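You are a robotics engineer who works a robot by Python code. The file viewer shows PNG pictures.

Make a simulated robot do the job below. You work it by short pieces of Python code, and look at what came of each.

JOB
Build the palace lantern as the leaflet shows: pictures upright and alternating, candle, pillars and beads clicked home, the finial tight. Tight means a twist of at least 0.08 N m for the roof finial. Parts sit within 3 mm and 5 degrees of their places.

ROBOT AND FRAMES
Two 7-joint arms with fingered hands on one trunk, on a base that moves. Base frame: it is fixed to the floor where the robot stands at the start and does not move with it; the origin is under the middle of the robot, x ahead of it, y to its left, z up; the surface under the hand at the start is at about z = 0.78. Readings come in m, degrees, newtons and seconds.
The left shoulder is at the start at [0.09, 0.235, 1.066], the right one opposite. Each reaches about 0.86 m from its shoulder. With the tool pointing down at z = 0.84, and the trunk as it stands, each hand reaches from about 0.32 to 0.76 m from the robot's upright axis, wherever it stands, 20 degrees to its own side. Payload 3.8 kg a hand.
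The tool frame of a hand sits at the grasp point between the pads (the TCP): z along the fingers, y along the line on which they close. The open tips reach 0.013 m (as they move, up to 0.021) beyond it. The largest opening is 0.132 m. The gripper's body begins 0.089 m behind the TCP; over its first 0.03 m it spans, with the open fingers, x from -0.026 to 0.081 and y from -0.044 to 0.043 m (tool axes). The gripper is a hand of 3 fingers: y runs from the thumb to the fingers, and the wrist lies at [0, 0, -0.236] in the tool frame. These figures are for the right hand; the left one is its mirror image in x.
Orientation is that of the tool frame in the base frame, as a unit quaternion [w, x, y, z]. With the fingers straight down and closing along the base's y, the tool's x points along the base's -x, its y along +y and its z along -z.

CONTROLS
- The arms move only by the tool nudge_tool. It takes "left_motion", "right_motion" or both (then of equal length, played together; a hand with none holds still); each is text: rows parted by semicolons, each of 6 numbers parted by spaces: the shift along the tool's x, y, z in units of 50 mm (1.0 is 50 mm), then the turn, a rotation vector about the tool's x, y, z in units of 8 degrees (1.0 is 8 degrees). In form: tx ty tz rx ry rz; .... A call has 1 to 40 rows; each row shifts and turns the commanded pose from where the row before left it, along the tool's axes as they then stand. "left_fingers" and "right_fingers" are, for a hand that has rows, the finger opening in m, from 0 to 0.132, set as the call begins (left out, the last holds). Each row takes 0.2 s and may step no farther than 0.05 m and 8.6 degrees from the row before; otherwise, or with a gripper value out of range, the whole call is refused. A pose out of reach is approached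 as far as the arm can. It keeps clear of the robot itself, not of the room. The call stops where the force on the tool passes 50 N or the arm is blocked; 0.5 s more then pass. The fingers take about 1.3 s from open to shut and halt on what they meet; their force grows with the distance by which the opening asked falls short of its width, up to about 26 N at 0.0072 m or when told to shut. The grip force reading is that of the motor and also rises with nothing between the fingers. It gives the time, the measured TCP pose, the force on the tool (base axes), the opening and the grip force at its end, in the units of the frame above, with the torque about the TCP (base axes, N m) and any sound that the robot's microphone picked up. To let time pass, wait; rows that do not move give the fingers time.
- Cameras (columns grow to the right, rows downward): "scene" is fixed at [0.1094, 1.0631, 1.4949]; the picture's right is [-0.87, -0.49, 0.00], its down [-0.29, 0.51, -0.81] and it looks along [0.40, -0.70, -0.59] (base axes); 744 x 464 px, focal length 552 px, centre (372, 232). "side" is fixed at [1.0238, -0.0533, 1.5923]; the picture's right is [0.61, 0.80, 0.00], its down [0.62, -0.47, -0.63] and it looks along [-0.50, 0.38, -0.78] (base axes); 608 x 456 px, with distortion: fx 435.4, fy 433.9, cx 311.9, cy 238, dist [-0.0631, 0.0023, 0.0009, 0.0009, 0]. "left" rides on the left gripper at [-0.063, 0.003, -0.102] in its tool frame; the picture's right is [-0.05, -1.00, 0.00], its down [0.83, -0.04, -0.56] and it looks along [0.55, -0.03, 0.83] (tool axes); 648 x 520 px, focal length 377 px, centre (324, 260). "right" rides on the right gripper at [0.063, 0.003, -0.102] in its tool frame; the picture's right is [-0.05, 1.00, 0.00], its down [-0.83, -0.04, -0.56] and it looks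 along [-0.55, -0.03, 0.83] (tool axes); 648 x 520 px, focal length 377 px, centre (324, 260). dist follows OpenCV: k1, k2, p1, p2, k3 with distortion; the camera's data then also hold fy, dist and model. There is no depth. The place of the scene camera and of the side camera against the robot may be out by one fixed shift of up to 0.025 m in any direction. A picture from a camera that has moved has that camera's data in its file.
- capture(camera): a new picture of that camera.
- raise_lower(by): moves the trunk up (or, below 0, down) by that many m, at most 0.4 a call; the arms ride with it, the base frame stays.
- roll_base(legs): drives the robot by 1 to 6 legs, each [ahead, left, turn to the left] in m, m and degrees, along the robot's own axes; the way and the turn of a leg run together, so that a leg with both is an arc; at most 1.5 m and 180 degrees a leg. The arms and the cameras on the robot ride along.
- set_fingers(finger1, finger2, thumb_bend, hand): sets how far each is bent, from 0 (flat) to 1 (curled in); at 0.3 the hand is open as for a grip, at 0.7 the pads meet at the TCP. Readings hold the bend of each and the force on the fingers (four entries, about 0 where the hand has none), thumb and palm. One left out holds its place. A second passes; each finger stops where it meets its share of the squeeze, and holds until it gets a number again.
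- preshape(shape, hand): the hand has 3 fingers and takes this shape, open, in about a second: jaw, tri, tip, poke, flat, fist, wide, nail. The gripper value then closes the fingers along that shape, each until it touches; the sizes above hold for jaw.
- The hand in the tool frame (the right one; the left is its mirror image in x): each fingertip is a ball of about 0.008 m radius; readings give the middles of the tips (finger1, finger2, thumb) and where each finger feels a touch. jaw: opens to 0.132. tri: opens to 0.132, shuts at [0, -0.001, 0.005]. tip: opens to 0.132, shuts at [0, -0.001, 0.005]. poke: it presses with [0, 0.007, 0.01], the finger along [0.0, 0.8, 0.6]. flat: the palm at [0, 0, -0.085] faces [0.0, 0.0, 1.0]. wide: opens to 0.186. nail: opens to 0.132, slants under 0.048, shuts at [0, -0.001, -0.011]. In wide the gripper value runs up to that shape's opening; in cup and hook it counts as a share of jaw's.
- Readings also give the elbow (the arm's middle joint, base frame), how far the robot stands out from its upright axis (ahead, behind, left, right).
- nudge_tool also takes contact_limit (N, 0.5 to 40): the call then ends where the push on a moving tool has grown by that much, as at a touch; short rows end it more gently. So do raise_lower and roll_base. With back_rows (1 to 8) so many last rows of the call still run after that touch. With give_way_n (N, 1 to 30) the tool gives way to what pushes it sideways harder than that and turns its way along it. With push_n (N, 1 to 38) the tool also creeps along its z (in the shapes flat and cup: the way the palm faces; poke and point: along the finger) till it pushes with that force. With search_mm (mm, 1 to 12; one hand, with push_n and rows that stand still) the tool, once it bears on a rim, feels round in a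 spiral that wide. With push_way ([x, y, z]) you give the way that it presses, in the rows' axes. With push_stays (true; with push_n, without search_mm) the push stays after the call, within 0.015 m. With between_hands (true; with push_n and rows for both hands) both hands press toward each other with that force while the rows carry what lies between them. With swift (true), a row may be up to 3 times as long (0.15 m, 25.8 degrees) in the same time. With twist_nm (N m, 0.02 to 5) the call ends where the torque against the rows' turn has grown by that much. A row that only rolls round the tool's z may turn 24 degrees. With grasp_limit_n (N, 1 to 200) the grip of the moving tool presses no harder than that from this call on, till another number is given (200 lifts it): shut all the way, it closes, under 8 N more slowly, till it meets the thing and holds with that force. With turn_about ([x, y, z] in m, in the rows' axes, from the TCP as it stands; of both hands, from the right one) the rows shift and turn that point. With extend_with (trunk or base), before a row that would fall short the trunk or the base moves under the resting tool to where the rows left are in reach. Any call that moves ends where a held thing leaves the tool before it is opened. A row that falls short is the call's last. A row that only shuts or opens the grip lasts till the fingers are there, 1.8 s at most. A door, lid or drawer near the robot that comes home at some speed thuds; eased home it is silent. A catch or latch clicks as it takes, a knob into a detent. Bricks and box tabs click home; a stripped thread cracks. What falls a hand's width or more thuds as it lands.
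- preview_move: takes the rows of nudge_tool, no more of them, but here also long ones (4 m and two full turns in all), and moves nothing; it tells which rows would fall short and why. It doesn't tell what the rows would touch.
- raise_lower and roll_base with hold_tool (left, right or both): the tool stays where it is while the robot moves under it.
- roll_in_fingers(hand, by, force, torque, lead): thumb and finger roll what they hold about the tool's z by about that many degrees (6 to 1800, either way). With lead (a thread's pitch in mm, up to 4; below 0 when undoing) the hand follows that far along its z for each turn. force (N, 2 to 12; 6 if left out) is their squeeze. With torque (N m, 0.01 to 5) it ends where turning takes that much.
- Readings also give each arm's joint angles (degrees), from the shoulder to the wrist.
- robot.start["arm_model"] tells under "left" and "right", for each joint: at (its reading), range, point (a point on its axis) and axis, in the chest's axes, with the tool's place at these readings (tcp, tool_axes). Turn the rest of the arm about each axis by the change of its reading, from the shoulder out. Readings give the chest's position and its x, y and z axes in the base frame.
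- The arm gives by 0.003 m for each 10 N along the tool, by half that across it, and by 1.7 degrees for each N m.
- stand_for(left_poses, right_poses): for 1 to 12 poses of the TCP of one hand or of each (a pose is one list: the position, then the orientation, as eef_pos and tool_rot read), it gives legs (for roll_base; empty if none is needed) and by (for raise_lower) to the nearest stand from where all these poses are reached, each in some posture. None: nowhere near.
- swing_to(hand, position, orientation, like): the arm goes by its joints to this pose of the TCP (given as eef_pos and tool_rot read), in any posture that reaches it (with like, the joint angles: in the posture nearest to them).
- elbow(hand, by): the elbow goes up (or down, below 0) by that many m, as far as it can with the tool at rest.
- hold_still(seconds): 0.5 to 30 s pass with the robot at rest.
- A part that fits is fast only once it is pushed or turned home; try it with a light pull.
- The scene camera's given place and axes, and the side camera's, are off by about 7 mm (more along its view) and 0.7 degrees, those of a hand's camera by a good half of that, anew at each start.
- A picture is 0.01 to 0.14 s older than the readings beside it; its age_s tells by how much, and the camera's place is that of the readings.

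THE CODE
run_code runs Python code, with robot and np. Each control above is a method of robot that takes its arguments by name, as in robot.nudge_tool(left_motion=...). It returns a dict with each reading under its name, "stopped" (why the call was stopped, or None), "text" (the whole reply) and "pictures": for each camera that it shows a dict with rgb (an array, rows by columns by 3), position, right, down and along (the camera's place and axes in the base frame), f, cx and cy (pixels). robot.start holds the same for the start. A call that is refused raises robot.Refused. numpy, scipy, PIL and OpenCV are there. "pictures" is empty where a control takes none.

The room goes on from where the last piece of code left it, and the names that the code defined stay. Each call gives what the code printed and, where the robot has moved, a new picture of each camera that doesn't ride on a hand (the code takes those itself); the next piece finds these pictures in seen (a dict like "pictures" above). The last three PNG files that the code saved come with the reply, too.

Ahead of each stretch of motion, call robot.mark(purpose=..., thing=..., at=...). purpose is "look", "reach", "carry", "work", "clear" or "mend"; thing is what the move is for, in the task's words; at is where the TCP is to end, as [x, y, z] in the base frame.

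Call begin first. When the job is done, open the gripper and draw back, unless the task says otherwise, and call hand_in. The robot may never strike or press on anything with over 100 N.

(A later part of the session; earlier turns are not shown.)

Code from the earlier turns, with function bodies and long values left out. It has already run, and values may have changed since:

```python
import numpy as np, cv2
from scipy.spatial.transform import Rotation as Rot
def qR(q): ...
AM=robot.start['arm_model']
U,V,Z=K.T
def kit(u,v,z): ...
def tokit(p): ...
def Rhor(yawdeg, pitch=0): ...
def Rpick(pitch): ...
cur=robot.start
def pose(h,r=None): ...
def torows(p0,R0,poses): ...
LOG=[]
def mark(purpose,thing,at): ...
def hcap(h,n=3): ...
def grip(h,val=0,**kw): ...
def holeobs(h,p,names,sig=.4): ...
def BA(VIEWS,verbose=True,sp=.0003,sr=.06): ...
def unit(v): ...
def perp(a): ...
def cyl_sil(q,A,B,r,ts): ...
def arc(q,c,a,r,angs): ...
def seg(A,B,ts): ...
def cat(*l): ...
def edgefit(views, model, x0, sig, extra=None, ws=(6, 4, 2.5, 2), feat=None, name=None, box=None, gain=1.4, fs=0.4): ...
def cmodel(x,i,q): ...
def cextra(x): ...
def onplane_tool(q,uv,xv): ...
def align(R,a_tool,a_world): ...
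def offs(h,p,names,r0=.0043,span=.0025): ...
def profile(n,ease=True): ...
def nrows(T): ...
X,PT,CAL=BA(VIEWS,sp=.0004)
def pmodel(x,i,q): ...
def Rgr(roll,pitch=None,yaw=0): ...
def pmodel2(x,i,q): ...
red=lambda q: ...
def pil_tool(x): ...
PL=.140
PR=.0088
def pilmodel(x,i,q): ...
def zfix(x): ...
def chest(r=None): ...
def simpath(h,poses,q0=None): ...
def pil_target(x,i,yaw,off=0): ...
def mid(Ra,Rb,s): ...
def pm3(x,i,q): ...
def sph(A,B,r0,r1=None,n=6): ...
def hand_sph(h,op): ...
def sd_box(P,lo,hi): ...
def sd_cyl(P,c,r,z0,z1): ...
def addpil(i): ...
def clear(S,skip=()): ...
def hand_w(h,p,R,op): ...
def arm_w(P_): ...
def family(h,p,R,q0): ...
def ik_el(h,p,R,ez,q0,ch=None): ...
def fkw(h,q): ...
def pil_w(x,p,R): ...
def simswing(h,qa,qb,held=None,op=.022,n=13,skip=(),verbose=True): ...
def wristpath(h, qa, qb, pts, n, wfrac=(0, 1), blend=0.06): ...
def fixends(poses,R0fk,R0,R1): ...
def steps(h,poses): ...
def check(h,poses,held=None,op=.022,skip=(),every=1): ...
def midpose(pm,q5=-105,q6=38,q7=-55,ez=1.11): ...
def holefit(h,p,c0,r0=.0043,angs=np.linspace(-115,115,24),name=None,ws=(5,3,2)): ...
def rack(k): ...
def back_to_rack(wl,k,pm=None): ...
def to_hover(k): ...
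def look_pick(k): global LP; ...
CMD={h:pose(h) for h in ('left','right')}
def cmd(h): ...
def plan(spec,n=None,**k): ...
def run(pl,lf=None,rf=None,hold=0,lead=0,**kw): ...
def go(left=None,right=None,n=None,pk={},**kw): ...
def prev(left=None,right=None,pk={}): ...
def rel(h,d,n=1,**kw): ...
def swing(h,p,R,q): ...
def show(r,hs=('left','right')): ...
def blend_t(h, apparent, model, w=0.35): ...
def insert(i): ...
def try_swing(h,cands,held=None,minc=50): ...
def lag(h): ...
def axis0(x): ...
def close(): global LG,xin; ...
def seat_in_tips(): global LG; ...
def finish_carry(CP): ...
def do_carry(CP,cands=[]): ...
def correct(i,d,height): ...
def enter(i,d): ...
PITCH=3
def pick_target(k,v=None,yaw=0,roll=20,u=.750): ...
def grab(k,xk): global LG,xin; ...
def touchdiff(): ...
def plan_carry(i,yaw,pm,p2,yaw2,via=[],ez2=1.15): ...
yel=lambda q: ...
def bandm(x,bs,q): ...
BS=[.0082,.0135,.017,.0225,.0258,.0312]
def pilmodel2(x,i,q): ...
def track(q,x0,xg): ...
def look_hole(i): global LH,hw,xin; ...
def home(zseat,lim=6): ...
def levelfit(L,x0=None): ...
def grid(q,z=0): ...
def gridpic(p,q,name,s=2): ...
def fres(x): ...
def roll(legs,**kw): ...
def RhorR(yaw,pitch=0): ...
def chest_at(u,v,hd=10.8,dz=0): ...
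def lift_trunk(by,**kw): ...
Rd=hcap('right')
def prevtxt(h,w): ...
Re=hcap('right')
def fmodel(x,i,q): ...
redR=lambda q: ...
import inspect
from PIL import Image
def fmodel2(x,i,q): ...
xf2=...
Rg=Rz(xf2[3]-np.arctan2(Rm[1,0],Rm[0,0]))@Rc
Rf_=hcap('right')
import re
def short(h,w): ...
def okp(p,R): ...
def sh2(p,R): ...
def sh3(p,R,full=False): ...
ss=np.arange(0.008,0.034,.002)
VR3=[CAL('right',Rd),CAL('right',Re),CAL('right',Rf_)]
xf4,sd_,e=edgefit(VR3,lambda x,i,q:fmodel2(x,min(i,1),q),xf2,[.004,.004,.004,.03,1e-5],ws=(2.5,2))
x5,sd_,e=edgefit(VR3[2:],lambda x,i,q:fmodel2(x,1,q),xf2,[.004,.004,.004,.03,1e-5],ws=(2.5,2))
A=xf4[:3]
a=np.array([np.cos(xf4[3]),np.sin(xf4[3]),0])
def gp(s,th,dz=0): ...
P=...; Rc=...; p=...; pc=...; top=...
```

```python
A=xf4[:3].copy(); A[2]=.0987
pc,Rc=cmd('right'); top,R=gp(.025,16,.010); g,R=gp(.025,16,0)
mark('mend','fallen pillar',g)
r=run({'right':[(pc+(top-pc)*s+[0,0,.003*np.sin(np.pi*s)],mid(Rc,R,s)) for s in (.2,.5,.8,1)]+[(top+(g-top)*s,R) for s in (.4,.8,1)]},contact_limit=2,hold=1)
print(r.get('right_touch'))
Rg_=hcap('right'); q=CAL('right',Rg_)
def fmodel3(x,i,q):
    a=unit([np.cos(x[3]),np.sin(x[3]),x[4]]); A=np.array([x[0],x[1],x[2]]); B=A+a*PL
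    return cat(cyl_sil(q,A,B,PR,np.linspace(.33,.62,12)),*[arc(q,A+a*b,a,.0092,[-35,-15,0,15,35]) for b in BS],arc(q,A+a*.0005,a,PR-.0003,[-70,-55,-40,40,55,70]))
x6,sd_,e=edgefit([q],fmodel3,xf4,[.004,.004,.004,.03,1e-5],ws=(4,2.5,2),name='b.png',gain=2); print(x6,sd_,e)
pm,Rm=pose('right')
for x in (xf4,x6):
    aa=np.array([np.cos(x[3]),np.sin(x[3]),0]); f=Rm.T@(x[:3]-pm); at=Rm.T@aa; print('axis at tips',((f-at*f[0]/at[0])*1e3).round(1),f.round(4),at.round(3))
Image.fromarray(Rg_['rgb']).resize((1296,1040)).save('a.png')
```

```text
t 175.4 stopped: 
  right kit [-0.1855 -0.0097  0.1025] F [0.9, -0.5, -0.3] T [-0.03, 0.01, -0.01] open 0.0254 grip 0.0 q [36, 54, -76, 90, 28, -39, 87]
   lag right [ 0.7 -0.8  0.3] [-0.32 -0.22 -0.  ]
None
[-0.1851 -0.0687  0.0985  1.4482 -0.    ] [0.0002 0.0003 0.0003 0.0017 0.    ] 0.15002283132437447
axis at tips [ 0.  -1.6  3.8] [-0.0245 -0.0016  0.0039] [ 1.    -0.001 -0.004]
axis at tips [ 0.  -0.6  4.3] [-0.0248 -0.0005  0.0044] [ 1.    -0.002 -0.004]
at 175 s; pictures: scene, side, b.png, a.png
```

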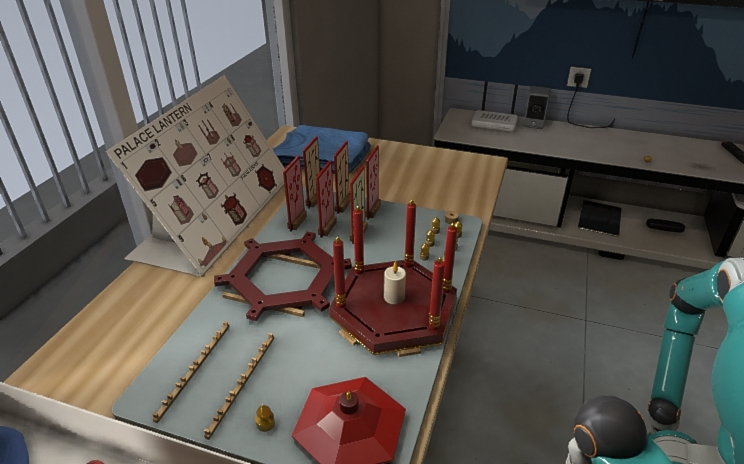

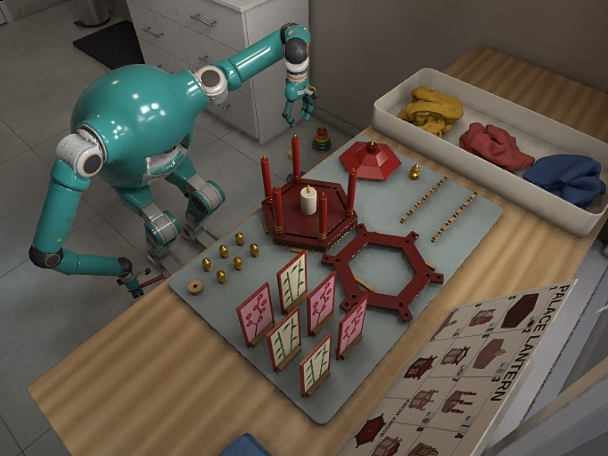

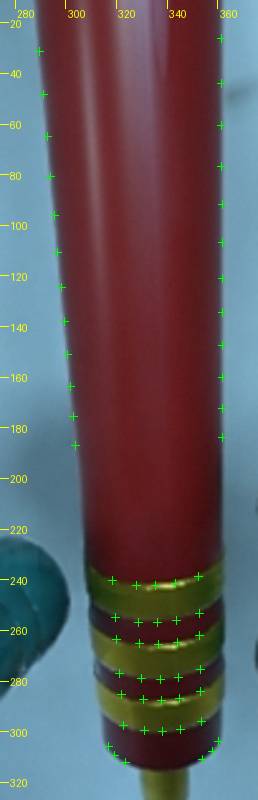

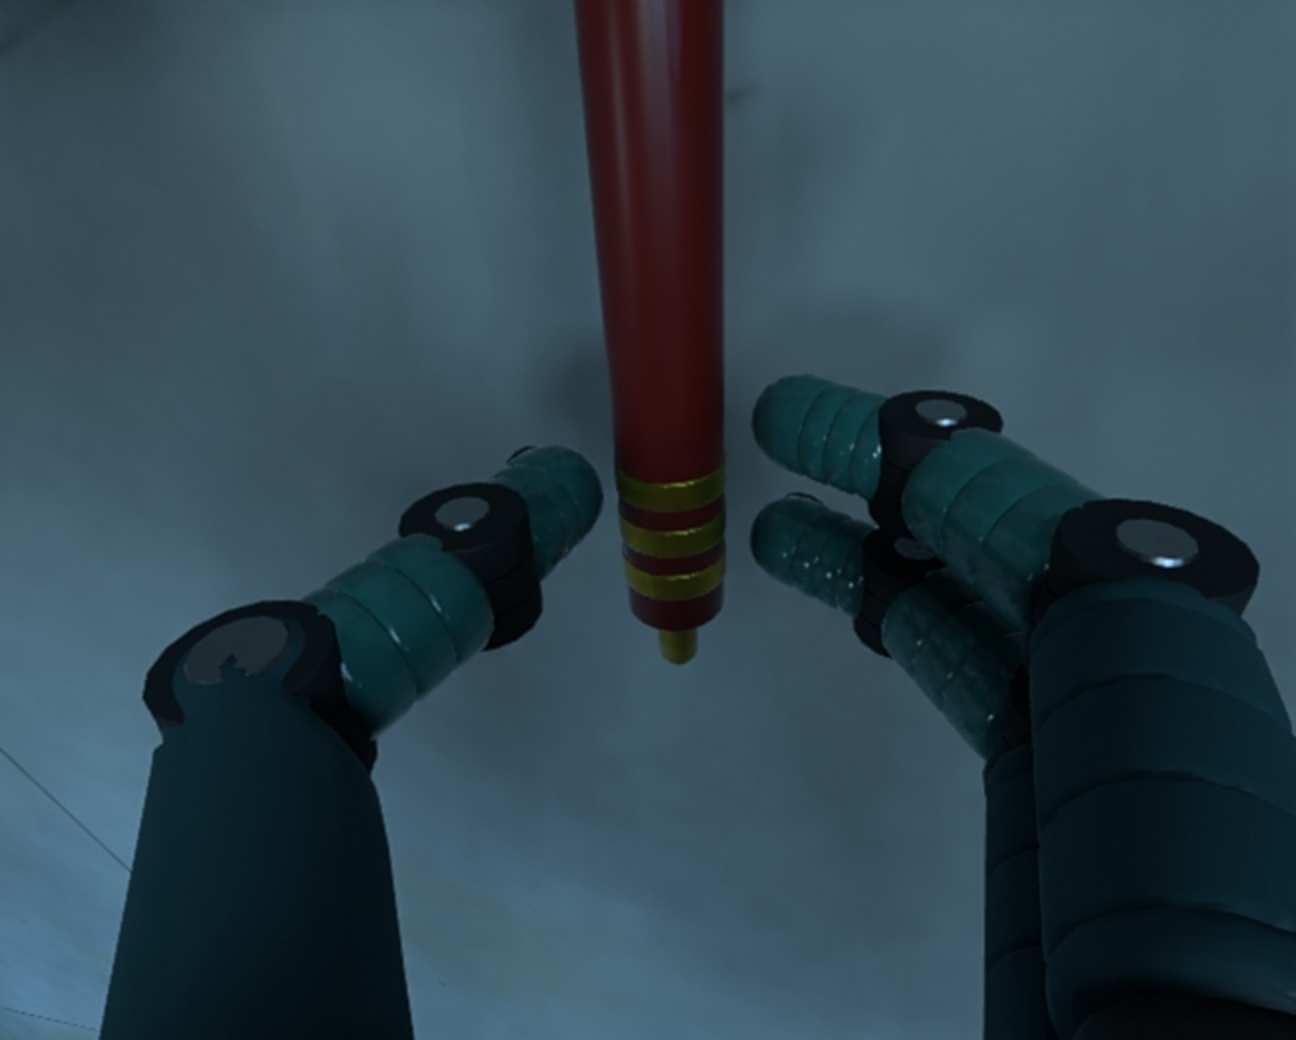

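```python
def touchinfo(h):
    print(h,'open',cur[h+'_opening'],'forces',cur[h+'_finger forces'],'\n tips',(np.array(cur[h+'_fingertips'])*1e3).round(1).tolist(),'\n touch',[None if t is None else [round(v*1e3,1) for v in t] for t in (cur.get(h+'_touch') or [])])
r=grip('right',0); touchinfo('right')
Rh=hcap('right'); Image.fromarray(Rh['rgb']).resize((1296,1040)).save('a.png')
```

```text
t 176.7 stopped: 
  right kit [-0.1855 -0.0095  0.1026] F [-0.13, -0.24, -0.01] T [-0.02, -0.03, 0.03] open 0.0153 grip 26.3 q [36, 54, -76, 90, 28, -39, 87]
right open 0.0153 forces [11.2, 12.0, 0.0, 0.0, 23.3, 0.1] 
 tips [[11.9, 14.9, 4.9], [-11.8, 14.8, 5.3], [0.1, -13.0, 3.3]] 
 touch [[12.1, 10.1, 2.8], [-12.5, 10.0, 4.1], [-0.6, -7.9, 2.1]]
at 177 s; pictures: scene, side, a.png
```

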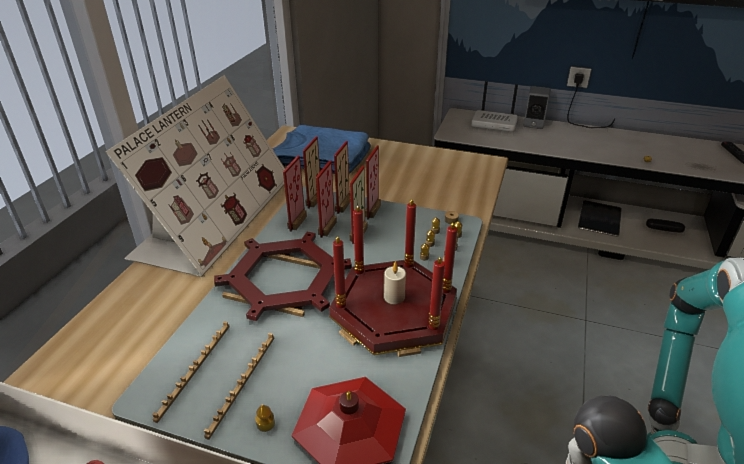

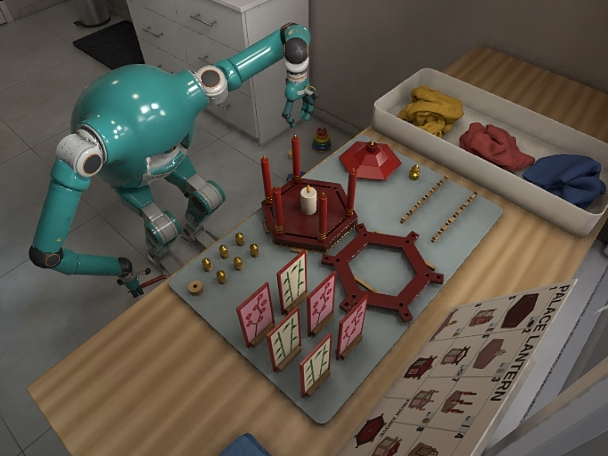

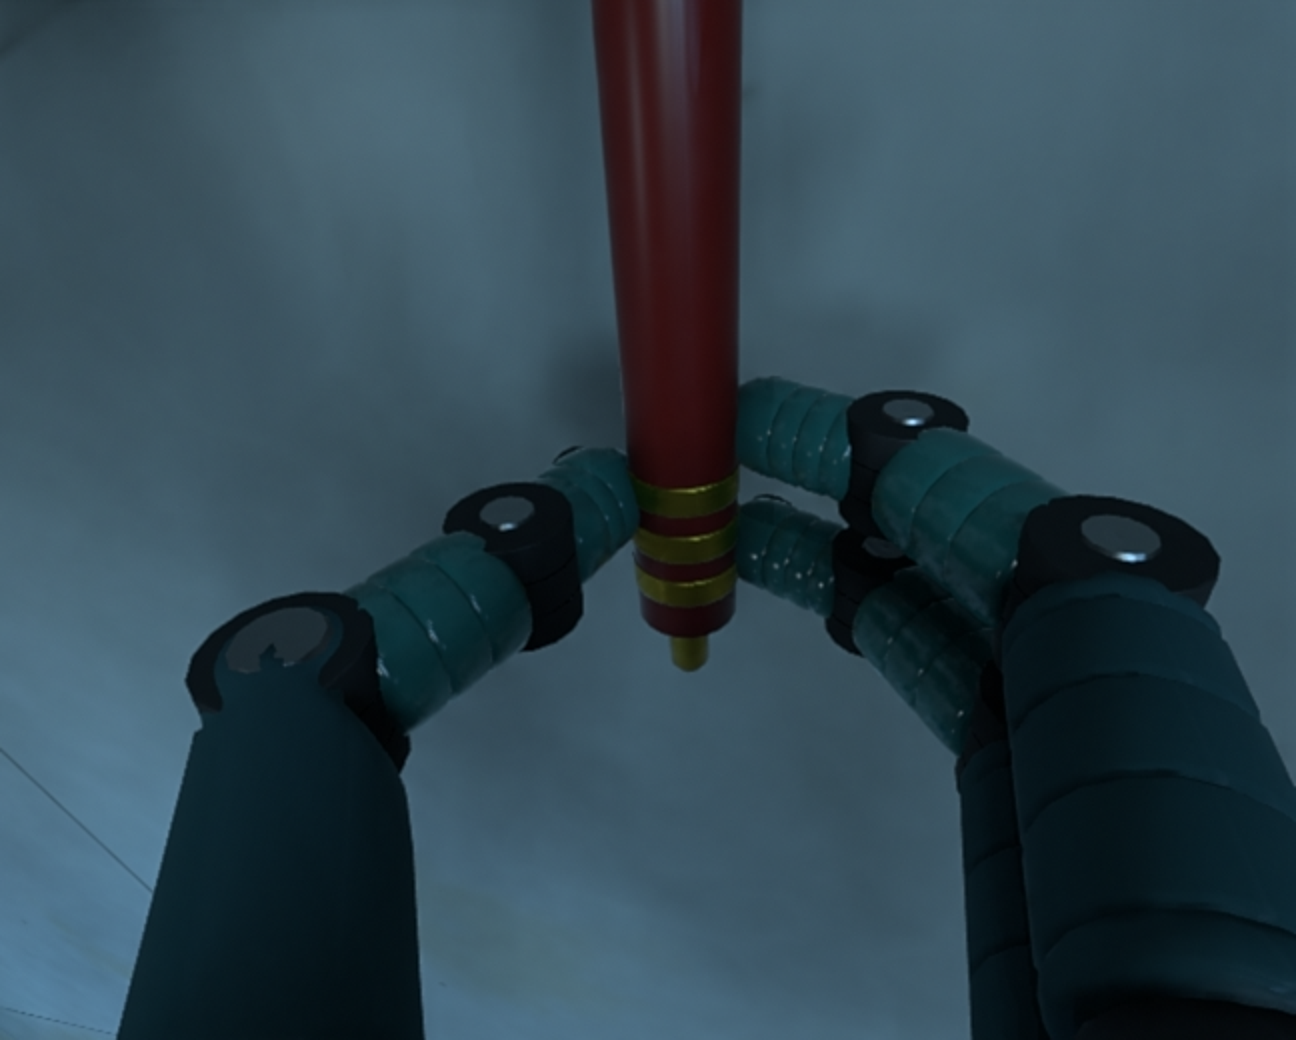

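```python
print({h:np.array(AM[h]['range']).round(0).tolist() for h in AM})
pc,Rc=cmd('right')
R1=Rot.from_rotvec(Rg[:,1]*np.radians(30)).as_matrix()@Rg
print(R1.round(2))
w=[(pc+[0.002,-.004,.025],Rc,.015),(kit(-.10,-.08,.24),Rg),(kit(.03,-.02,.55),R1)]
print(prevtxt('right',w))
pl=plan({'right':w}); 
for (p,R),(q_,e,P_) in list(zip(pl['right'],simpath('right',pl['right'])))[::3]: print(tokit(p).round(3),q_.round(0),round(e,1),tokit(P_[3]).round(2))
```

```text
{'left': [[-66.0, 170.0], [-23.0, 147.0], [-147.0, 147.0], [2.0, 144.0], [-164.0, 164.0], [-115.0, 115.0], [-172.0, 172.0]], 'right': [[-66.0, 170.0], [-23.0, 147.0], [-147.0, 147.0], [2.0, 144.0], [-164.0, 164.0], [-115.0, 115.0], [-172.0, 172.0]]}
[[ 0.11  0.99  0.06]
 [ 0.86 -0.12  0.5 ]
 [ 0.5  -0.   -0.87]]
(14, 'right hand would fall short: row 11, 12, 13, 14 (row 11: joint 1, 4 at its end (1 is at the shoulder); short by 0.009 m and 1.0 degrees; the last pose is in reach with the trunk moved by 0.05 m; with extend_with the robot looks for a place from which the rows are in reach)')
[-0.186 -0.01   0.11 ] [ 35.  56. -76.  93.  28. -39.  87.] 0.0 [-0.13 -0.2   0.58]
[-0.137 -0.051  0.19 ] [ 30.  70. -69. 113.  17. -45.  96.] 0.0 [-0.13 -0.25  0.65]
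[-0.074 -0.068  0.303] [ 25.  91. -60. 133.  13. -41. 105.] 0.0 [-0.11 -0.29  0.76]
[-0.021 -0.043  0.429] [-10. 131. -24. 144. -31. -20. 172.] 4.8 [ 0.01 -0.22  0.92]
[ 0.026 -0.022  0.542] [ 28. 147. -51. 144.  47.  22. 100.] 22.8 [-0.03 -0.17  1.03]
at 177 s; pictures: scene, side
```

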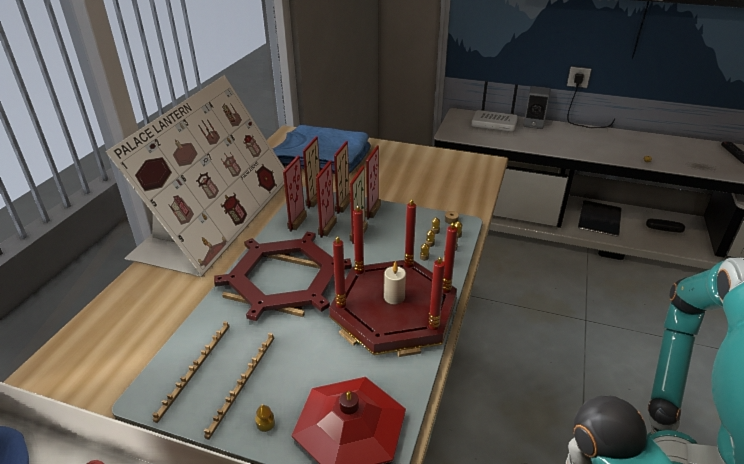

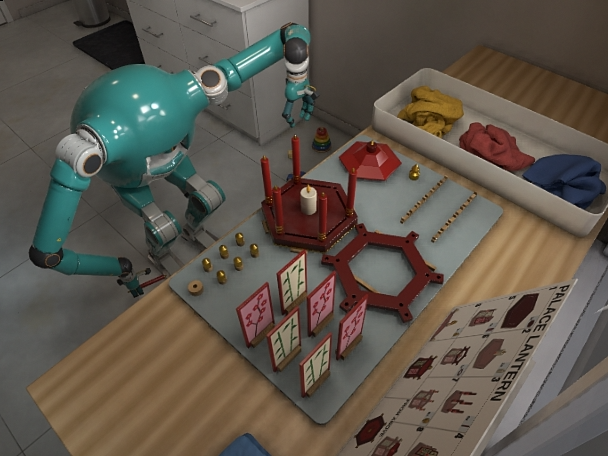

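```python
w=[(pc+[0.002,-.004,.025],Rc,.015),(kit(-.03,-.06,.27),mid(Rg,R1,.6))]
n,t=prevtxt('right',w); print(n,t)
assert 'fall short' not in t
mark('mend','fallen pillar',w[-1][0])
r=go(right=w); touchinfo('right')
if r['stopped'] is None:
    mark('mend','fallen pillar',w[-1][0]+[0,0,.24])
    r=lift_trunk(.24); touchinfo('right')
Ri=hcap('right'); Image.fromarray(Ri['rgb']).save('a.png')
```

```text
8 every row is in reach
t 178.8 stopped: 
  right kit [-0.0303 -0.0607  0.2702] F [-0.4, -0.2, 0.1] T [-0.02, 0.0, 0.05] open 0.0153 grip 26.3 q [27, 88, -58, 120, 22, -21, 96]
   lag right [-0.3 -0.7  0.2] [-0.26  0.27  0.13]
right open 0.0153 forces [11.2, 11.7, 0.0, 0.0, 23.1, 0.0] 
 tips [[11.9, 14.9, 4.9], [-11.8, 14.8, 5.3], [0.1, -13.0, 3.3]] 
 touch [[11.8, 10.0, 3.7], [-10.9, 10.1, 3.6], [0.1, -7.7, 2.0]]
t 182.2 stopped: 
  left kit [0.1702 0.6135 0.9994] F [-0.5, -0.4, 0.3] T [-0.01, 0.0, 0.01] open 0.04 grip 0.1 q [87, 89, -26, 110, -74, 115, -42]
  right kit [-0.0311 -0.061   0.5096] F [0.7, -0.5, 0.1] T [-0.01, -0.01, -0.02] open 0.015 grip 25.9 q [17, 80, -51, 115, 49, -28, 67]
chest [-0.225  0.272  1.061] pitch 28.0 [-0.363, 0.119] [0.526, 0.28, 0.592, 0.621]
right open 0.015 forces [11.8, 12.1, 0.1, 0.0, 23.8, 0.0] 
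 tips [[11.9, 14.9, 4.9], [-11.8, 14.8, 5.3], [0.1, -13.0, 3.3]] 
 touch [[11.5, 9.9, 4.7], [-12.0, 10.7, 3.5], [0.3, -7.7, 1.8]]
at 182 s; pictures: scene, side, a.png
```

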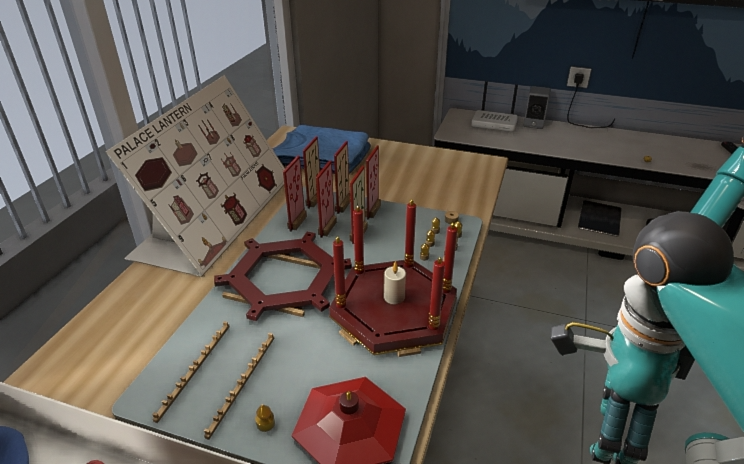

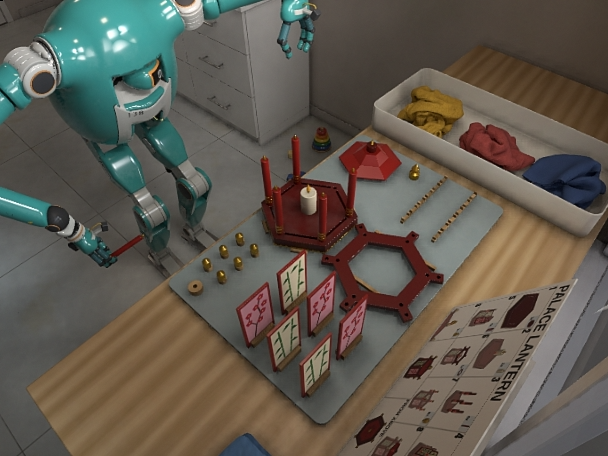

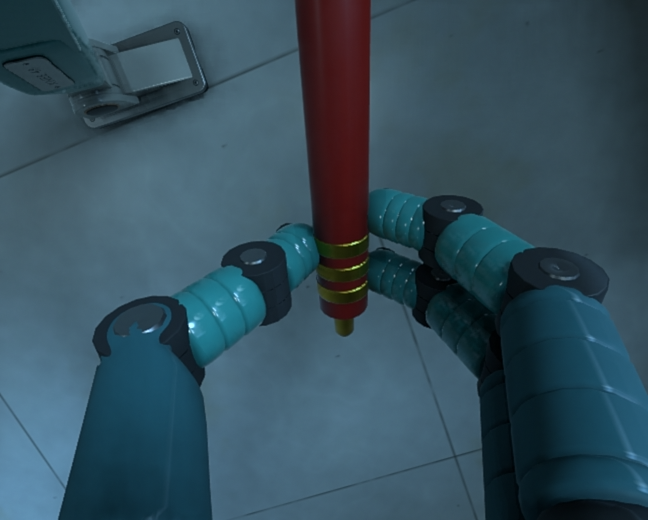

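```python
HO=kit(.58-.40,.395,1.05)
for yaw in (45,60,75):
    for ez in (.85,.95,1.05,1.15):
        for q0 in ([60,60,-60,110,20,-30,60],[110,85,-118,125,-140,-35,-60],[60,60,-60,110,-60,-30,150]):
            q_,e,m,P_=ik_el('right',HO,RhorR(yaw),ez,q0)
            if e<1: print('R',yaw,ez,q_.round(0),round(m),tokit(P_[3]).round(2))
for yaw in (-70,-90):
    for ez in (1.0,1.1,1.2):
        for q0 in ([110,85,-118,125,-140,-35,-60],[110,85,-118,125,40,35,120],[87,89,-26,110,-74,115,-42]):
            q_,e,m,P_=ik_el('left',HO+[0,0,.063],Rhor(yaw),ez,q0)
            if e<1: print('L',yaw,ez,q_.round(0),round(m),tokit(P_[3]).round(2))
for yaw in (-60,-75,-90):
    for ez in (1.0,1.1):
        for q0 in ([110,85,-118,125,-140,-35,-60],[110,85,-118,125,40,35,120]):
            q_,e,m,P_=ik_el('left',kit(.501-.4,.396,.912),Rhor(yaw,3),ez,q0)
            if e<1: print('Lins',yaw,ez,q_.round(0),round(m),tokit(P_[3]).round(2))
```

```text
R 45 0.85 [ 74.  21. -42. 138.  -0. -73. 134.] 6 [0.07 0.01 0.85]
R 45 0.85 [ 74.  21. -42. 138.  -0. -73. 134.] 6 [0.07 0.01 0.85]
R 45 0.95 [ 91.  36. -57. 139.  -2. -74. 159.] 5 [ 0.12 -0.03  0.95]
R 45 0.95 [ 91.  36. -57. 139.  -2. -74. 159.] 5 [ 0.12 -0.03  0.95]
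R 45 1.15 [ 128.   46.  -93.  140.   -5.  -76. -160.] 4 [ 0.13 -0.03  1.15]
R 60 0.85 [ 71.  28. -34. 135.  24. -55. 121.] 9 [ 0.06 -0.03  0.85]
R 60 0.85 [ 71.  28. -34. 135.  24. -55. 121.] 9 [ 0.06 -0.03  0.85]
R 60 0.95 [ 86.  45. -51. 136.  12. -47. 151.] 8 [ 0.1  -0.09  0.95]
R 60 0.95 [ 86.  45. -51. 136.  12. -47. 151.] 8 [ 0.1  -0.09  0.95]
R 60 1.15 [ 127.   56.  -96.  136.  -17.  -49. -153.] 8 [ 0.11 -0.09  1.15]
R 75 0.85 [ 69.  29. -26. 127.  57. -45.  95.] 17 [ 0.05 -0.05  0.85]
R 75 0.85 [ 69.  29. -26. 127.  57. -45.  95.] 17 [ 0.05 -0.05  0.85]
R 75 0.95 [ 83.  48. -46. 127.  44. -25. 123.] 17 [ 0.09 -0.11  0.95]
R 75 0.95 [ 83.  48. -46. 127.  44. -25. 123.] 17 [ 0.09 -0.11  0.95]
R 75 1.15 [ 126.   61.  -97.  128.  -45.  -26. -127.] 16 [ 0.1  -0.11  1.15]
L -70 1.0 [  40.   81.    9.  130.  -45.   28. -127.] 14 [-0.09  0.82  1.  ]
L -70 1.1 [  34.   99.    4.  129.    4.   21. -172.] 0 [-0.12  0.82  1.09]
L -70 1.2 [  31.  120.   -4.  129. -126.  -33.  -37.] 15 [-0.13  0.79  1.2 ]
L -70 1.2 [ 31. 120.  -4. 129.  54.  33. 143.] 15 [-0.13  0.79  1.2 ]
L -90 1.0 [  57.   78.   -8.  113.  -22.   51. -150.] 22 [-0.04  0.8   1.  ]
L -90 1.2 [ 161.   96. -140.  114. -150.  -55.  -23.] 7 [-0.06  0.78  1.2 ]
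L -90 1.2 [ 161.   96. -140.  114.   30.   55.  157.] 7 [-0.06  0.78  1.2 ]
Lins -75 1.0 [ 14.  85. -10. 135.  -3.  25. 157.] 9 [-0.16  0.83  1.  ]
Lins -75 1.1 [  65.  103.  -73.  137. -138.  -34.  -68.] 7 [-0.1   0.82  1.1 ]
Lins -75 1.1 [ 65. 103. -73. 137.  42.  34. 112.] 7 [-0.1   0.82  1.1 ]
Lins -90 1.0 [ 32.  85. -24. 124.  -8.  44. 164.] 8 [-0.12  0.82  1.  ]
Lins -90 1.1 [  90.   98.  -95.  126. -158.  -46.  -48.] 6 [-0.07  0.81  1.1 ]
Lins -90 1.1 [ 90.  98. -94. 126.  22.  46. 132.] 18 [-0.07  0.81  1.1 ]
at 182 s; pictures: none, as the robot has not moved
```

```python
q=CAL('right',Ri)
def rpil(x): return x[:3],unit([1,x[3],x[4]])
def rmodel(x,i,q):
    pt,Rt=q['tool']; f,a=rpil(x); A=pt+Rt@f; a=Rt@a; B=A+a*PL
    return cat(cyl_sil(q,A,B,PR,np.linspace(.38,.62,12)),cyl_sil(q,A,B,PR,[.015,.03]),*[arc(q,A+a*b,a,.0092,[-35,-15,0,15,35]) for b in BS],arc(q,A+a*.0005,a,PR-.0003,[-70,-55,-40,40,55,70]))
xr,sd_,e=edgefit([q],rmodel,[-.0248,.001,.003,0,0],[.002,.002,.001,.02,.02],ws=(4,2.5,2),name='a.png',gain=1.8); print(xr,sd_,e)
HO=kit(.13,.41,.927)
for yaw in (50,60,70):
    w=[(kit(.10,.10,.75),mid(cmd('right')[1],RhorR(yaw),.6)),(HO,RhorR(yaw))]
    print(yaw,prevtxt('right',w)); pl=plan({'right':w}); sp=simpath('right',pl['right'])
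    for (p,R),(q_,e,P_) in list(zip(pl['right'],sp))[::-4][::-1]: print('  ',tokit(p).round(3),q_.round(0),round(e,1),tokit(P_[3]).round(2))
for yaw in (-70,-80,-90):
  for ez in (1.1,1.15,1.2):
    R=Rhor(yaw); p=HO+[0,0,.063]-R[:,2]*.05
    q_,e,m,P_=ik_el('left',p,R,ez,[110,85,-118,125,-140,-35,-60]); print('L',yaw,ez,q_.round(0),round(e,1),round(m),tokit(P_[3]).round(2))
```

```text
[-0.0249  0.0013  0.0019 -0.0006  0.0194] [0.0002 0.0001 0.0004 0.0012 0.0052] 0.12183098648745345
50 (16, 'right hand would fall short: row 11, 12 (row 11: joint 4 at its end (1 is at the shoulder); short by 0.047 m and 4.0 degrees; another posture of the arm reaches the last pose; with extend_with the robot looks for a place from which the rows are in reach)')
   [0.037 0.023 0.635] [ 13.  89. -39. 129.  55. -12.  75.] 0.0 [-0.17 -0.29  1.01]
   [0.103 0.131 0.768] [ 10.  73. -19. 140.  50. -17.  85.] 0.0 [-0.2  -0.27  0.93]
   [0.119 0.293 0.86 ] [  9. -23.  -8. 144.  38. -77.  35.] 1.7 [-0.28  0.16  0.76]
   [0.13  0.41  0.927] [ 24.  -8. -37. 135.   9. -48.  73.] 0.0 [-0.21  0.1   0.73]
60 (16, 'every row is in reach')
   [0.037 0.023 0.635] [ 24.  93. -52. 128.  71.  -8.  60.] 0.0 [-0.15 -0.29  1.03]
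   [0.103 0.131 0.768] [ 15.  78. -22. 136.  84. -15.  55.] 0.0 [-0.18 -0.28  0.96]
   [0.119 0.293 0.86 ] [ 28.  33. -25. 142.  41. -44.  82.] 0.0 [-0.15 -0.12  0.77]
   [0.13  0.41  0.927] [ 36.   7. -34. 134.  22. -47.  82.] 0.0 [-0.13  0.03  0.73]
70 (16, 'every row is in reach')
   [0.037 0.023 0.635] [ 22.  92. -47. 126.  94. -13.  37.] 0.0 [-0.15 -0.29  1.02]
   [0.103 0.131 0.768] [ 22.  82. -27. 132. 116. -17.  26.] 0.0 [-0.15 -0.28  0.98]
   [0.119 0.293 0.86 ] [ 37.  46. -29. 138.  57. -33.  80.] 0.0 [-0.1  -0.17  0.81]
   [0.13  0.41  0.927] [ 46.  20. -35. 131.  39. -40.  84.] 0.0 [-0.07 -0.03  0.76]
L -70 1.1 [ 145.  127. -142.  136. -164.  -38.  -35.] 0.0 0 [-0.2   0.83  1.1 ]
L -70 1.15 [ 105.  120. -107.  137. -145.  -42.  -51.] 0.0 7 [-0.18  0.82  1.15]
L -70 1.2 [  41.  123.  -48.  136. -128.  -52.  -64.] 0.0 8 [-0.15  0.8   1.2 ]
L -80 1.1 [ 150.  117. -147.  126. -163.  -50.  -35.] 2.3 0 [-0.15  0.82  1.12]
L -80 1.15 [  79.  114.  -79.  128. -151.  -53.  -43.] 0.0 13 [-0.14  0.82  1.15]
L -80 1.2 [  12.  124.  -18.  125. -135.  -61.  -55.] 0.0 19 [-0.11  0.79  1.2 ]
L -90 1.1 [  39.  103.  -29.  117. -164.  -60.  -26.] 0.3 0 [-0.12  0.82  1.1 ]
L -90 1.15 [ 140.  105. -139.  117. -159.  -63.  -37.] 0.0 5 [-0.1   0.81  1.15]
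L -90 1.2 [ 147.  104. -147.  117. -158.  -63.  -39.] 4.5 0 [-0.09  0.81  1.16]
at 182 s; pictures: scene, side, a.png
```

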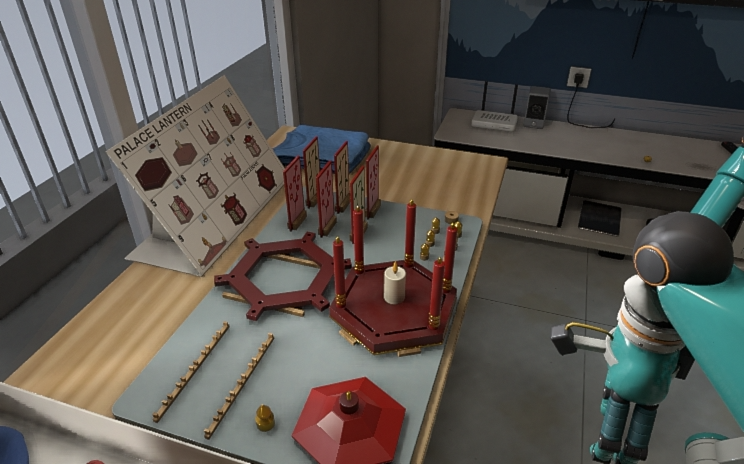

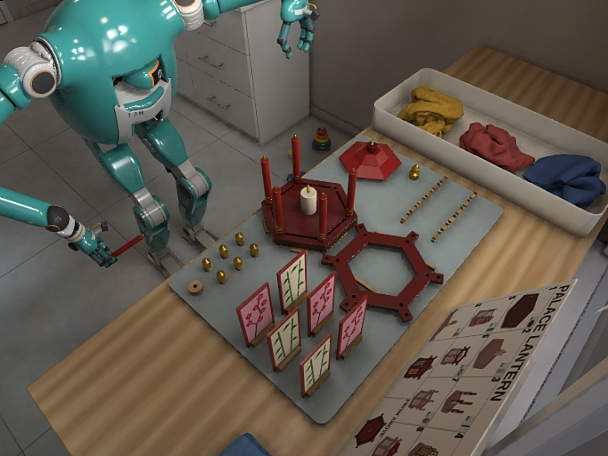

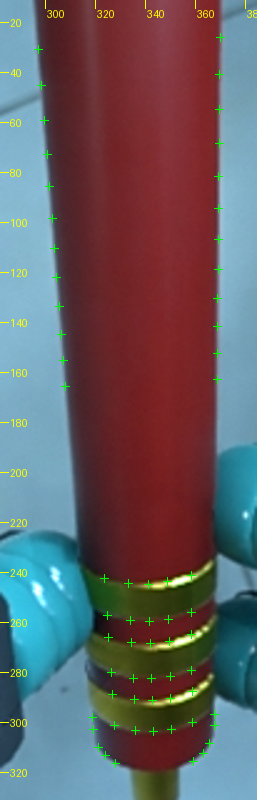

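```python
HO=kit(.22,.41,.93); LY=-45
fr,ar=rpil(xr); RR=align(RhorR(62),ar,Z); pR=HO-RR@(fr+ar*.025)
wR=[(kit(.14,.10,.75),mid(cmd('right')[1],RR,.6)),(pR,RR)]
foot=pR+RR@fr
xl=np.array([.088,-.0005,.0045,0,-.012]); fl,al=pil_tool(xl); RL=align(Rhor(LY),al,Z); pL=foot-RL@fl
wL=[(pL-RL[:,2]*.035,RL)]
print(tokit(pL).round(3),prevtxt('right',wR),prevtxt('left',wL))
pl=plan({'right':wR,'left':wL})
for h in pl:
    sp=simpath(h,pl[h])
    for (p,R),(q_,e,P_) in list(zip(pl[h],sp))[::-4][::-1]: print(h,tokit(p).round(3),q_.round(0),round(e,1),tokit(P_[3]).round(2),clear(hand_w(h,p,R,.03)),clear(arm_w(P_)))
for su in (-.03,0.0,.03):
  ch=chest_at(su,.275,10.8)
  for ez in (.8,.9,1.0):
    p=PT['b1']-RL@fl; q_,e,m,P_=ik_el('left',p,RL,ez,sp[-1][0],ch); print(su,ez,q_.round(0),round(e,1),round(m),tokit(P_[3]).round(2),clear(hand_w('left',p,RL,.025),('base',)),clear(arm_w(P_)))
```

```text
[0.218 0.413 0.993] (17, 'every row is in reach') (14, 'left hand would fall short: row 9, 10, 11, 12, 14 (row 9: joint 4 at its end (1 is at the shoulder); short by 0.014 m and 8.0 degrees; another posture of the arm reaches the last pose; with extend_with the robot looks for a place from which the rows are in reach)')
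right [-0.018 -0.049  0.527] [ 17.  82. -50. 117.  52. -25.  66.] 0.0 [-0.17 -0.28  0.97] (375, 'table') (384, 'table')
right [0.074 0.038 0.657] [ 24.  90. -44. 125.  98. -12.  37.] 0.0 [-0.14 -0.29  1.02] (261, 'table') (331, 'table')
right [0.151 0.144 0.776] [ 34.  81. -37. 129. 101. -10.  44.] 0.0 [-0.12 -0.27  0.97] (184, 'table') (289, 'table')
right [0.19  0.297 0.865] [ 42.  41. -28. 129.  51. -33.  84.] 0.0 [-0.07 -0.14  0.8 ] (160, 'base') (274, 'table')
right [0.218 0.409 0.93 ] [ 52.  18. -31. 119.  36. -35.  87.] 0.0 [-0.04 -0.01  0.77] (154, 'pil2') (262, 'table')
left [0.171 0.607 0.999] [ 92.  95. -34. 112. -72. 107. -44.] 0.0 [-0.05  0.8   1.12] (233, 'tray') (394, 'tray')
left [0.177 0.562 0.998] [ 86. 113. -36. 129. -71.  69. -52.] 0.0 [-0.14  0.81  1.17] (244, 'tray') (420, 'tray')
left [0.183 0.516 0.996] [ 81. 128. -46. 143. -82.  27. -56.] 0.0 [-0.2   0.79  1.21] (259, 'table') (414, 'tray')
left [0.189 0.471 0.995] [ 26. 147. -25. 144. -71. -40. -80.] 11.7 [-0.13  0.7   1.3 ] (230, 'pil2') (370, 'tray')
left [0.193 0.438 0.993] [   4.  129.   -6.  143.  -71.  -50. -105.] 0.0 [-0.09  0.76  1.22] (208, 'pil2') (347, 'tray')
-0.03 0.8 [ -66.  134.   58.  121.  -72.  -46. -113.] 31.7 0 [0.22 0.76 1.12] (30, 'pil2') (90, 'roof')
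-0.03 0.9 [ -66.  134.   58.  121.  -72.  -46. -113.] 21.7 0 [0.22 0.76 1.12] (30, 'pil2') (90, 'roof')
-0.03 1.0 [ -66.  134.   58.  121.  -72.  -46. -113.] 11.7 0 [0.22 0.76 1.12] (30, 'pil2') (91, 'roof')
0.0 0.8 [ -66.  132.   56.  127.  -71.  -49. -118.] 31.9 0 [0.24 0.77 1.12] (30, 'pil2') (90, 'roof')
0.0 0.9 [ -66.  132.   56.  127.  -71.  -49. -118.] 21.9 0 [0.24 0.77 1.12] (30, 'pil2') (90, 'roof')
0.0 1.0 [ -66.  132.   56.  127.  -71.  -48. -118.] 11.9 0 [0.24 0.77 1.12] (30, 'pil2') (91, 'roof')
0.03 0.8 [ -66.  130.   54.  132.  -71.  -51. -122.] 32.0 0 [0.26 0.77 1.12] (30, 'pil2') (90, 'roof')
0.03 0.9 [ -66.  130.   54.  132.  -71.  -51. -122.] 22.0 0 [0.26 0.77 1.12] (30, 'pil2') (91, 'roof')
0.03 1.0 [ -66.  130.   54.  132.  -71.  -51. -122.] 12.0 0 [0.26 0.77 1.12] (30, 'pil2') (91, 'roof')
at 182 s; pictures: scene, side
```

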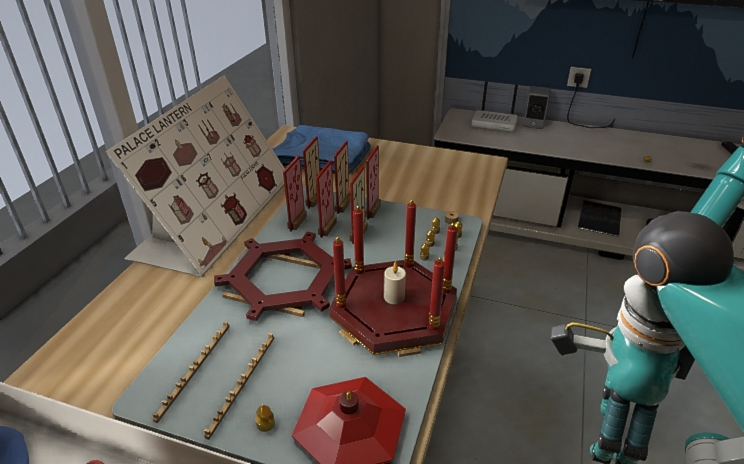

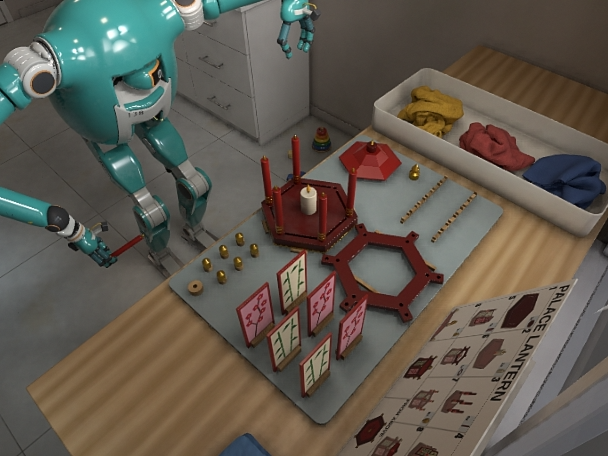

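```python
HO=kit(.31,.43,.92)
for LY in (-35,-45,-55):
    RR=align(RhorR(62),ar,Z); pR=HO-RR@(fr+ar*.025); foot=pR+RR@fr
    wR=[(kit(.17,.10,.75),mid(cmd('right')[1],RR,.6)),(pR,RR)]
    RL=align(Rhor(LY),al,Z); pL=foot-RL@fl; pI=PT['b1']-RL@fl
    wL=[(pL-RL[:,2]*.035,RL)]
    print(LY,tokit(pL).round(3),prevtxt('right',wR),prevtxt('left',wL+[(pL,RL),(pI+[0,0,.06],RL),(pI,RL)]))
    pl=plan({'right':wR,'left':wL+[(pL,RL),(pI+[0,0,.06],RL),(pI,RL)]})
    for h in pl:
        if h=='right' and LY!=-45: continue
        sp=simpath(h,pl[h])
        for (p,R),(q_,e,P_) in list(zip(pl[h],sp))[::-3][::-1]: print(h,tokit(p).round(3),q_.round(0),round(e,1),tokit(P_[3]).round(2),clear(hand_w(h,p,R,.03)),clear(arm_w(P_)))
```

```text
-35 [0.307 0.432 0.983] (18, 'every row is in reach') (19, 'left hand would fall short: row 10, 11 (row 10: joint 4, 5 at its end (1 is at the shoulder); short by 0.011 m and 6.0 degrees; another posture of the arm reaches the last pose; with extend_with the robot looks for a place from which the rows are in reach)')
left [0.175 0.606 0.999] [ 92.  94. -34. 112. -73. 106. -44.] 0.0 [-0.05  0.8   1.12] (229, 'tray') (394, 'tray')
left [0.204 0.563 0.994] [ 83. 108. -32. 127. -78.  72. -48.] 0.0 [-0.11  0.81  1.15] (224, 'tray') (406, 'tray')
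left [0.233 0.52  0.99 ] [  74.  117.  -38.  138. -102.   34.  -38.] 0.0 [-0.15  0.81  1.18] (221, 'pil2') (383, 'tray')
left [0.262 0.478 0.986] [  29.   95.   -2.  139. -156.   27.  -16.] 0.0 [-0.12  0.83  1.07] (176, 'pil2') (334, 'tray')
left [0.33  0.429 0.981] [  44.   59.  -10.  125. -148.   27.  -59.] 0.0 [-0.07  0.76  0.88] (94, 'pil2') (261, 'tray')
left [0.469 0.408 0.972] [  69.   56.  -31.   94. -136.   14.  -68.] 0.0 [0.03 0.71 0.92] (20, 'pil2') (171, 'table')
left [0.498 0.404 0.91 ] [  72.   52.  -41.   81. -135.    2.  -71.] 0.0 [0.05 0.69 0.92] (19, 'pil2') (103, 'table')
-45 [0.308 0.433 0.983] (18, 'every row is in reach') (20, 'left hand would fall short: row 11, 12, 13, 14, 15, 16, 17 (row 11: joint 5 at its end (1 is at the shoulder); short by 0.015 m and 8.0 degrees; another posture of the arm reaches the last pose; with extend_with the robot looks for a place from which the rows are in reach)')
right [ 0.005 -0.032  0.552] [ 20.  85. -51. 119.  59. -22.  63.] 0.0 [-0.16 -0.29  0.98] (348, 'table') (369, 'table')
right [0.074 0.023 0.635] [ 27.  89. -48. 123.  91. -15.  42.] 0.0 [-0.14 -0.29  1.01] (263, 'table') (324, 'table')
right [0.143 0.079 0.718] [ 26.  83. -32. 122. 113. -19.  28.] 0.0 [-0.14 -0.28  0.98] (190, 'table') (281, 'table')
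right [0.196 0.162 0.782] [ 44.  76. -42. 123. 101. -13.  47.] 0.0 [-0.08 -0.26  0.95] (140, 'table') (247, 'table')
right [0.238 0.263 0.834] [ 51.  54. -36. 119.  67. -22.  77.] 0.0 [-0.04 -0.19  0.86] (106, 'table') (221, 'table')
right [0.281 0.364 0.887] [ 59.  33. -35. 109.  53. -25.  83.] 0.0 [ 0.01 -0.08  0.82] (83, 'base') (195, 'table')
right [0.308 0.429 0.92 ] [ 66.  22. -36.  99.  49. -22.  82.] 0.0 [ 0.03 -0.01  0.82] (69, 'pil2') (173, 'pil3')
left [0.185 0.594 0.997] [ 89.  99. -33. 116. -73.  96. -47.] 0.0 [-0.07  0.8   1.13] (225, 'tray') (401, 'tray')
left [0.213 0.555 0.993] [ 81. 113. -36. 128. -75.  59. -56.] 0.0 [-0.13  0.81  1.17] (221, 'tray') (395, 'tray')
left [0.241 0.516 0.989] [ 74. 118. -44. 135. -92.  21. -56.] 0.0 [-0.15  0.81  1.18] (215, 'table') (359, 'tray')
left [0.269 0.478 0.986] [  26.   98.   -3.  130. -155.    8.  -20.] 0.0 [-0.13  0.83  1.08] (173, 'pil2') (297, 'tray')
left [0.338 0.428 0.981] [  53.   77.  -28.  117. -145.    4.  -48.] 0.0 [-0.05  0.8   0.98] (89, 'pil2') (220, 'tray')
left [0.473 0.408 0.971] [  88.   68.  -63.   85. -145.  -11.  -42.] 0.0 [0.05 0.73 1.02] (29, 'pil2') (142, 'tray')
left [0.499 0.404 0.91 ] [  87.   60.  -67.   72. -144.  -18.  -46.] 0.0 [0.07 0.7  0.99] (29, 'pil2') (91, 'roof')
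-55 [0.308 0.433 0.983] (18, 'every row is in reach') (20, 'left hand would fall short: row 11, 12, 13 (row 11: joint 7 at its end (1 is at the shoulder); short by 0.012 m and 7.0 degrees; another posture of the arm reaches the last pose; with extend_with the robot looks for a place from which the rows are in reach)')
left [0.185 0.594 0.997] [ 88.  99. -32. 115. -72.  96. -49.] 0.0 [-0.07  0.8   1.13] (224, 'tray') (399, 'tray')
left [0.214 0.557 0.993] [ 80. 113. -36. 125. -69.  58. -64.] 0.0 [-0.13  0.81  1.17] (217, 'tray') (386, 'tray')
left [0.243 0.52  0.99 ] [ 77. 117. -49. 129. -63.  22. -87.] 0.0 [-0.15  0.81  1.18] (212, 'tray') (342, 'tray')
left [0.272 0.483 0.986] [  30.   99.   -7.  123.  -15.    9. -159.] 0.0 [-0.12  0.83  1.09] (171, 'pil2') (269, 'tray')
left [0.333 0.429 0.981] [  51.   72.  -20.  109.  -42.   18. -153.] 0.0 [-0.05  0.79  0.95] (89, 'pil2') (189, 'tray')
left [0.471 0.409 0.972] [  73.   51.  -24.   73.  -52.   36. -157.] 0.0 [0.05 0.69 0.92] (37, 'pil2') (114, 'tray')
left [0.499 0.404 0.91 ] [  72.   35.   -7.   57.  -68.   49. -165.] 0.0 [0.07 0.62 0.88] (41, 'pil2') (77, 'tray')
at 182 s; pictures: scene, side
```

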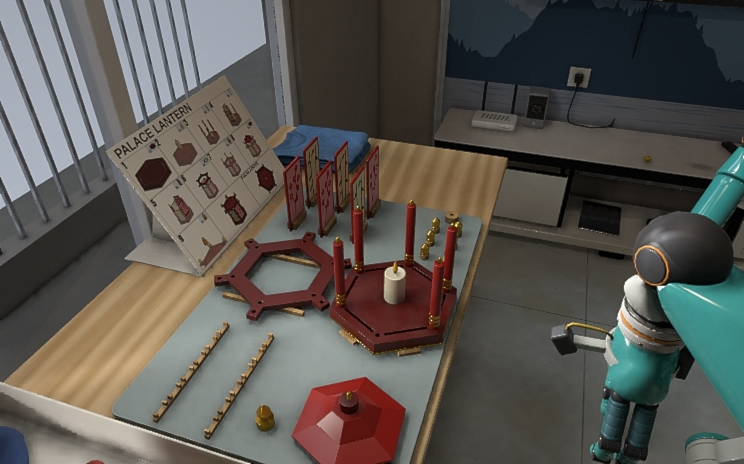

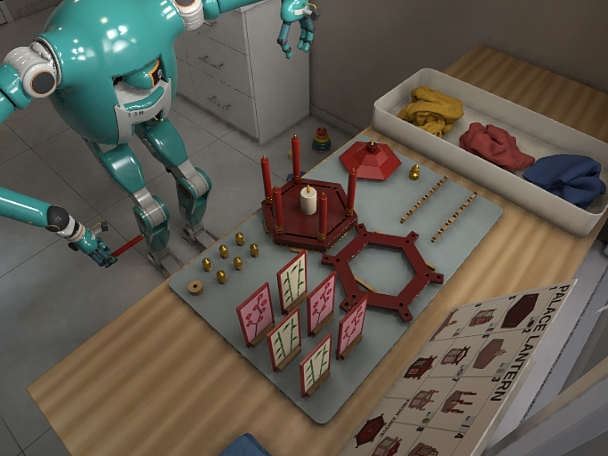

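```python
for LY in (-40,-50,-60):
    RL=align(Rhor(LY),al,Z); pL=foot-RL@fl; pI=PT['b1']-RL@fl
    for ez in (1.15,1.2,1.25):
        q_,e,m,P_=ik_el('left',pL-RL[:,2]*.035,RL,ez,[110,100,-110,120,-110,-45,-70])
        CM=CMD['left']; CMD['left']=(pL-RL[:,2]*.035,RL); pl=plan({'left':[(pL,RL),(pI+[0,0,.06],RL),(pI,RL)]})['left']; CMD['left']=CM
        sp=simpath('left',pl,q_)
        print(LY,ez,q_.round(0),round(e,1),round(m),simswing('left',cur['left_joint angles'],q_,op=.04,verbose=False),'-> ins',sp[-1][0].round(0),tokit(sp[-1][2][3]).round(2))
```

```text
-40 1.15 [ 130.   99. -128.  132.  -68.  -35. -114.] 0.0 12 (117, 'pil2') -> ins [ 116.   59. -120.   77.  -79.  -39.  -82.] [0.1  0.66 1.09]
-40 1.2 [ 146.   95. -147.  131.  -70.  -41. -110.] 2.6 0 (110, 'pil2') -> ins [ 118.   58. -124.   77.  -77.  -41.  -81.] [0.11 0.66 1.1 ]
-40 1.25 [ 146.   95. -147.  131.  -69.  -41. -110.] 7.6 0 (110, 'pil2') -> ins [ 118.   58. -124.   77.  -77.  -41.  -81.] [0.11 0.66 1.1 ]
-50 1.15 [ 130.   99. -128.  122. -100.  -33.  -83.] 0.0 19 (119, 'pil2') -> ins [ 116.   56. -124.   66. -100.  -46.  -58.] [0.11 0.65 1.08]
-50 1.2 [ 146.   95. -147.  122.  -96.  -39.  -84.] 2.6 0 (109, 'pil2') -> ins [ 117.   55. -126.   66.  -99.  -47.  -59.] [0.11 0.65 1.09]
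-50 1.25 [ 146.   95. -147.  122.  -96.  -39.  -84.] 7.6 0 (109, 'pil2') -> ins [ 117.   55. -126.   66.  -99.  -47.  -59.] [0.11 0.65 1.09]
-60 1.15 [ 129.   96. -127.  112. -124.  -40.  -58.] 0.0 20 (104, 'pil2') -> ins [ 111.   51. -122.   49. -118.  -57.  -39.] [0.12 0.63 1.06]
-60 1.2 [ 144.   91. -147.  111. -116.  -47.  -63.] 2.2 0 (89, 'pil2') -> ins [ 113.   50. -126.   49. -115.  -58.  -40.] [0.12 0.63 1.06]
-60 1.25 [ 144.   91. -147.  111. -116.  -47.  -63.] 7.2 0 (89, 'pil2') -> ins [ 113.   50. -126.   49. -115.  -58.  -40.] [0.12 0.63 1.06]
at 182 s; pictures: none, as the robot has not moved
```

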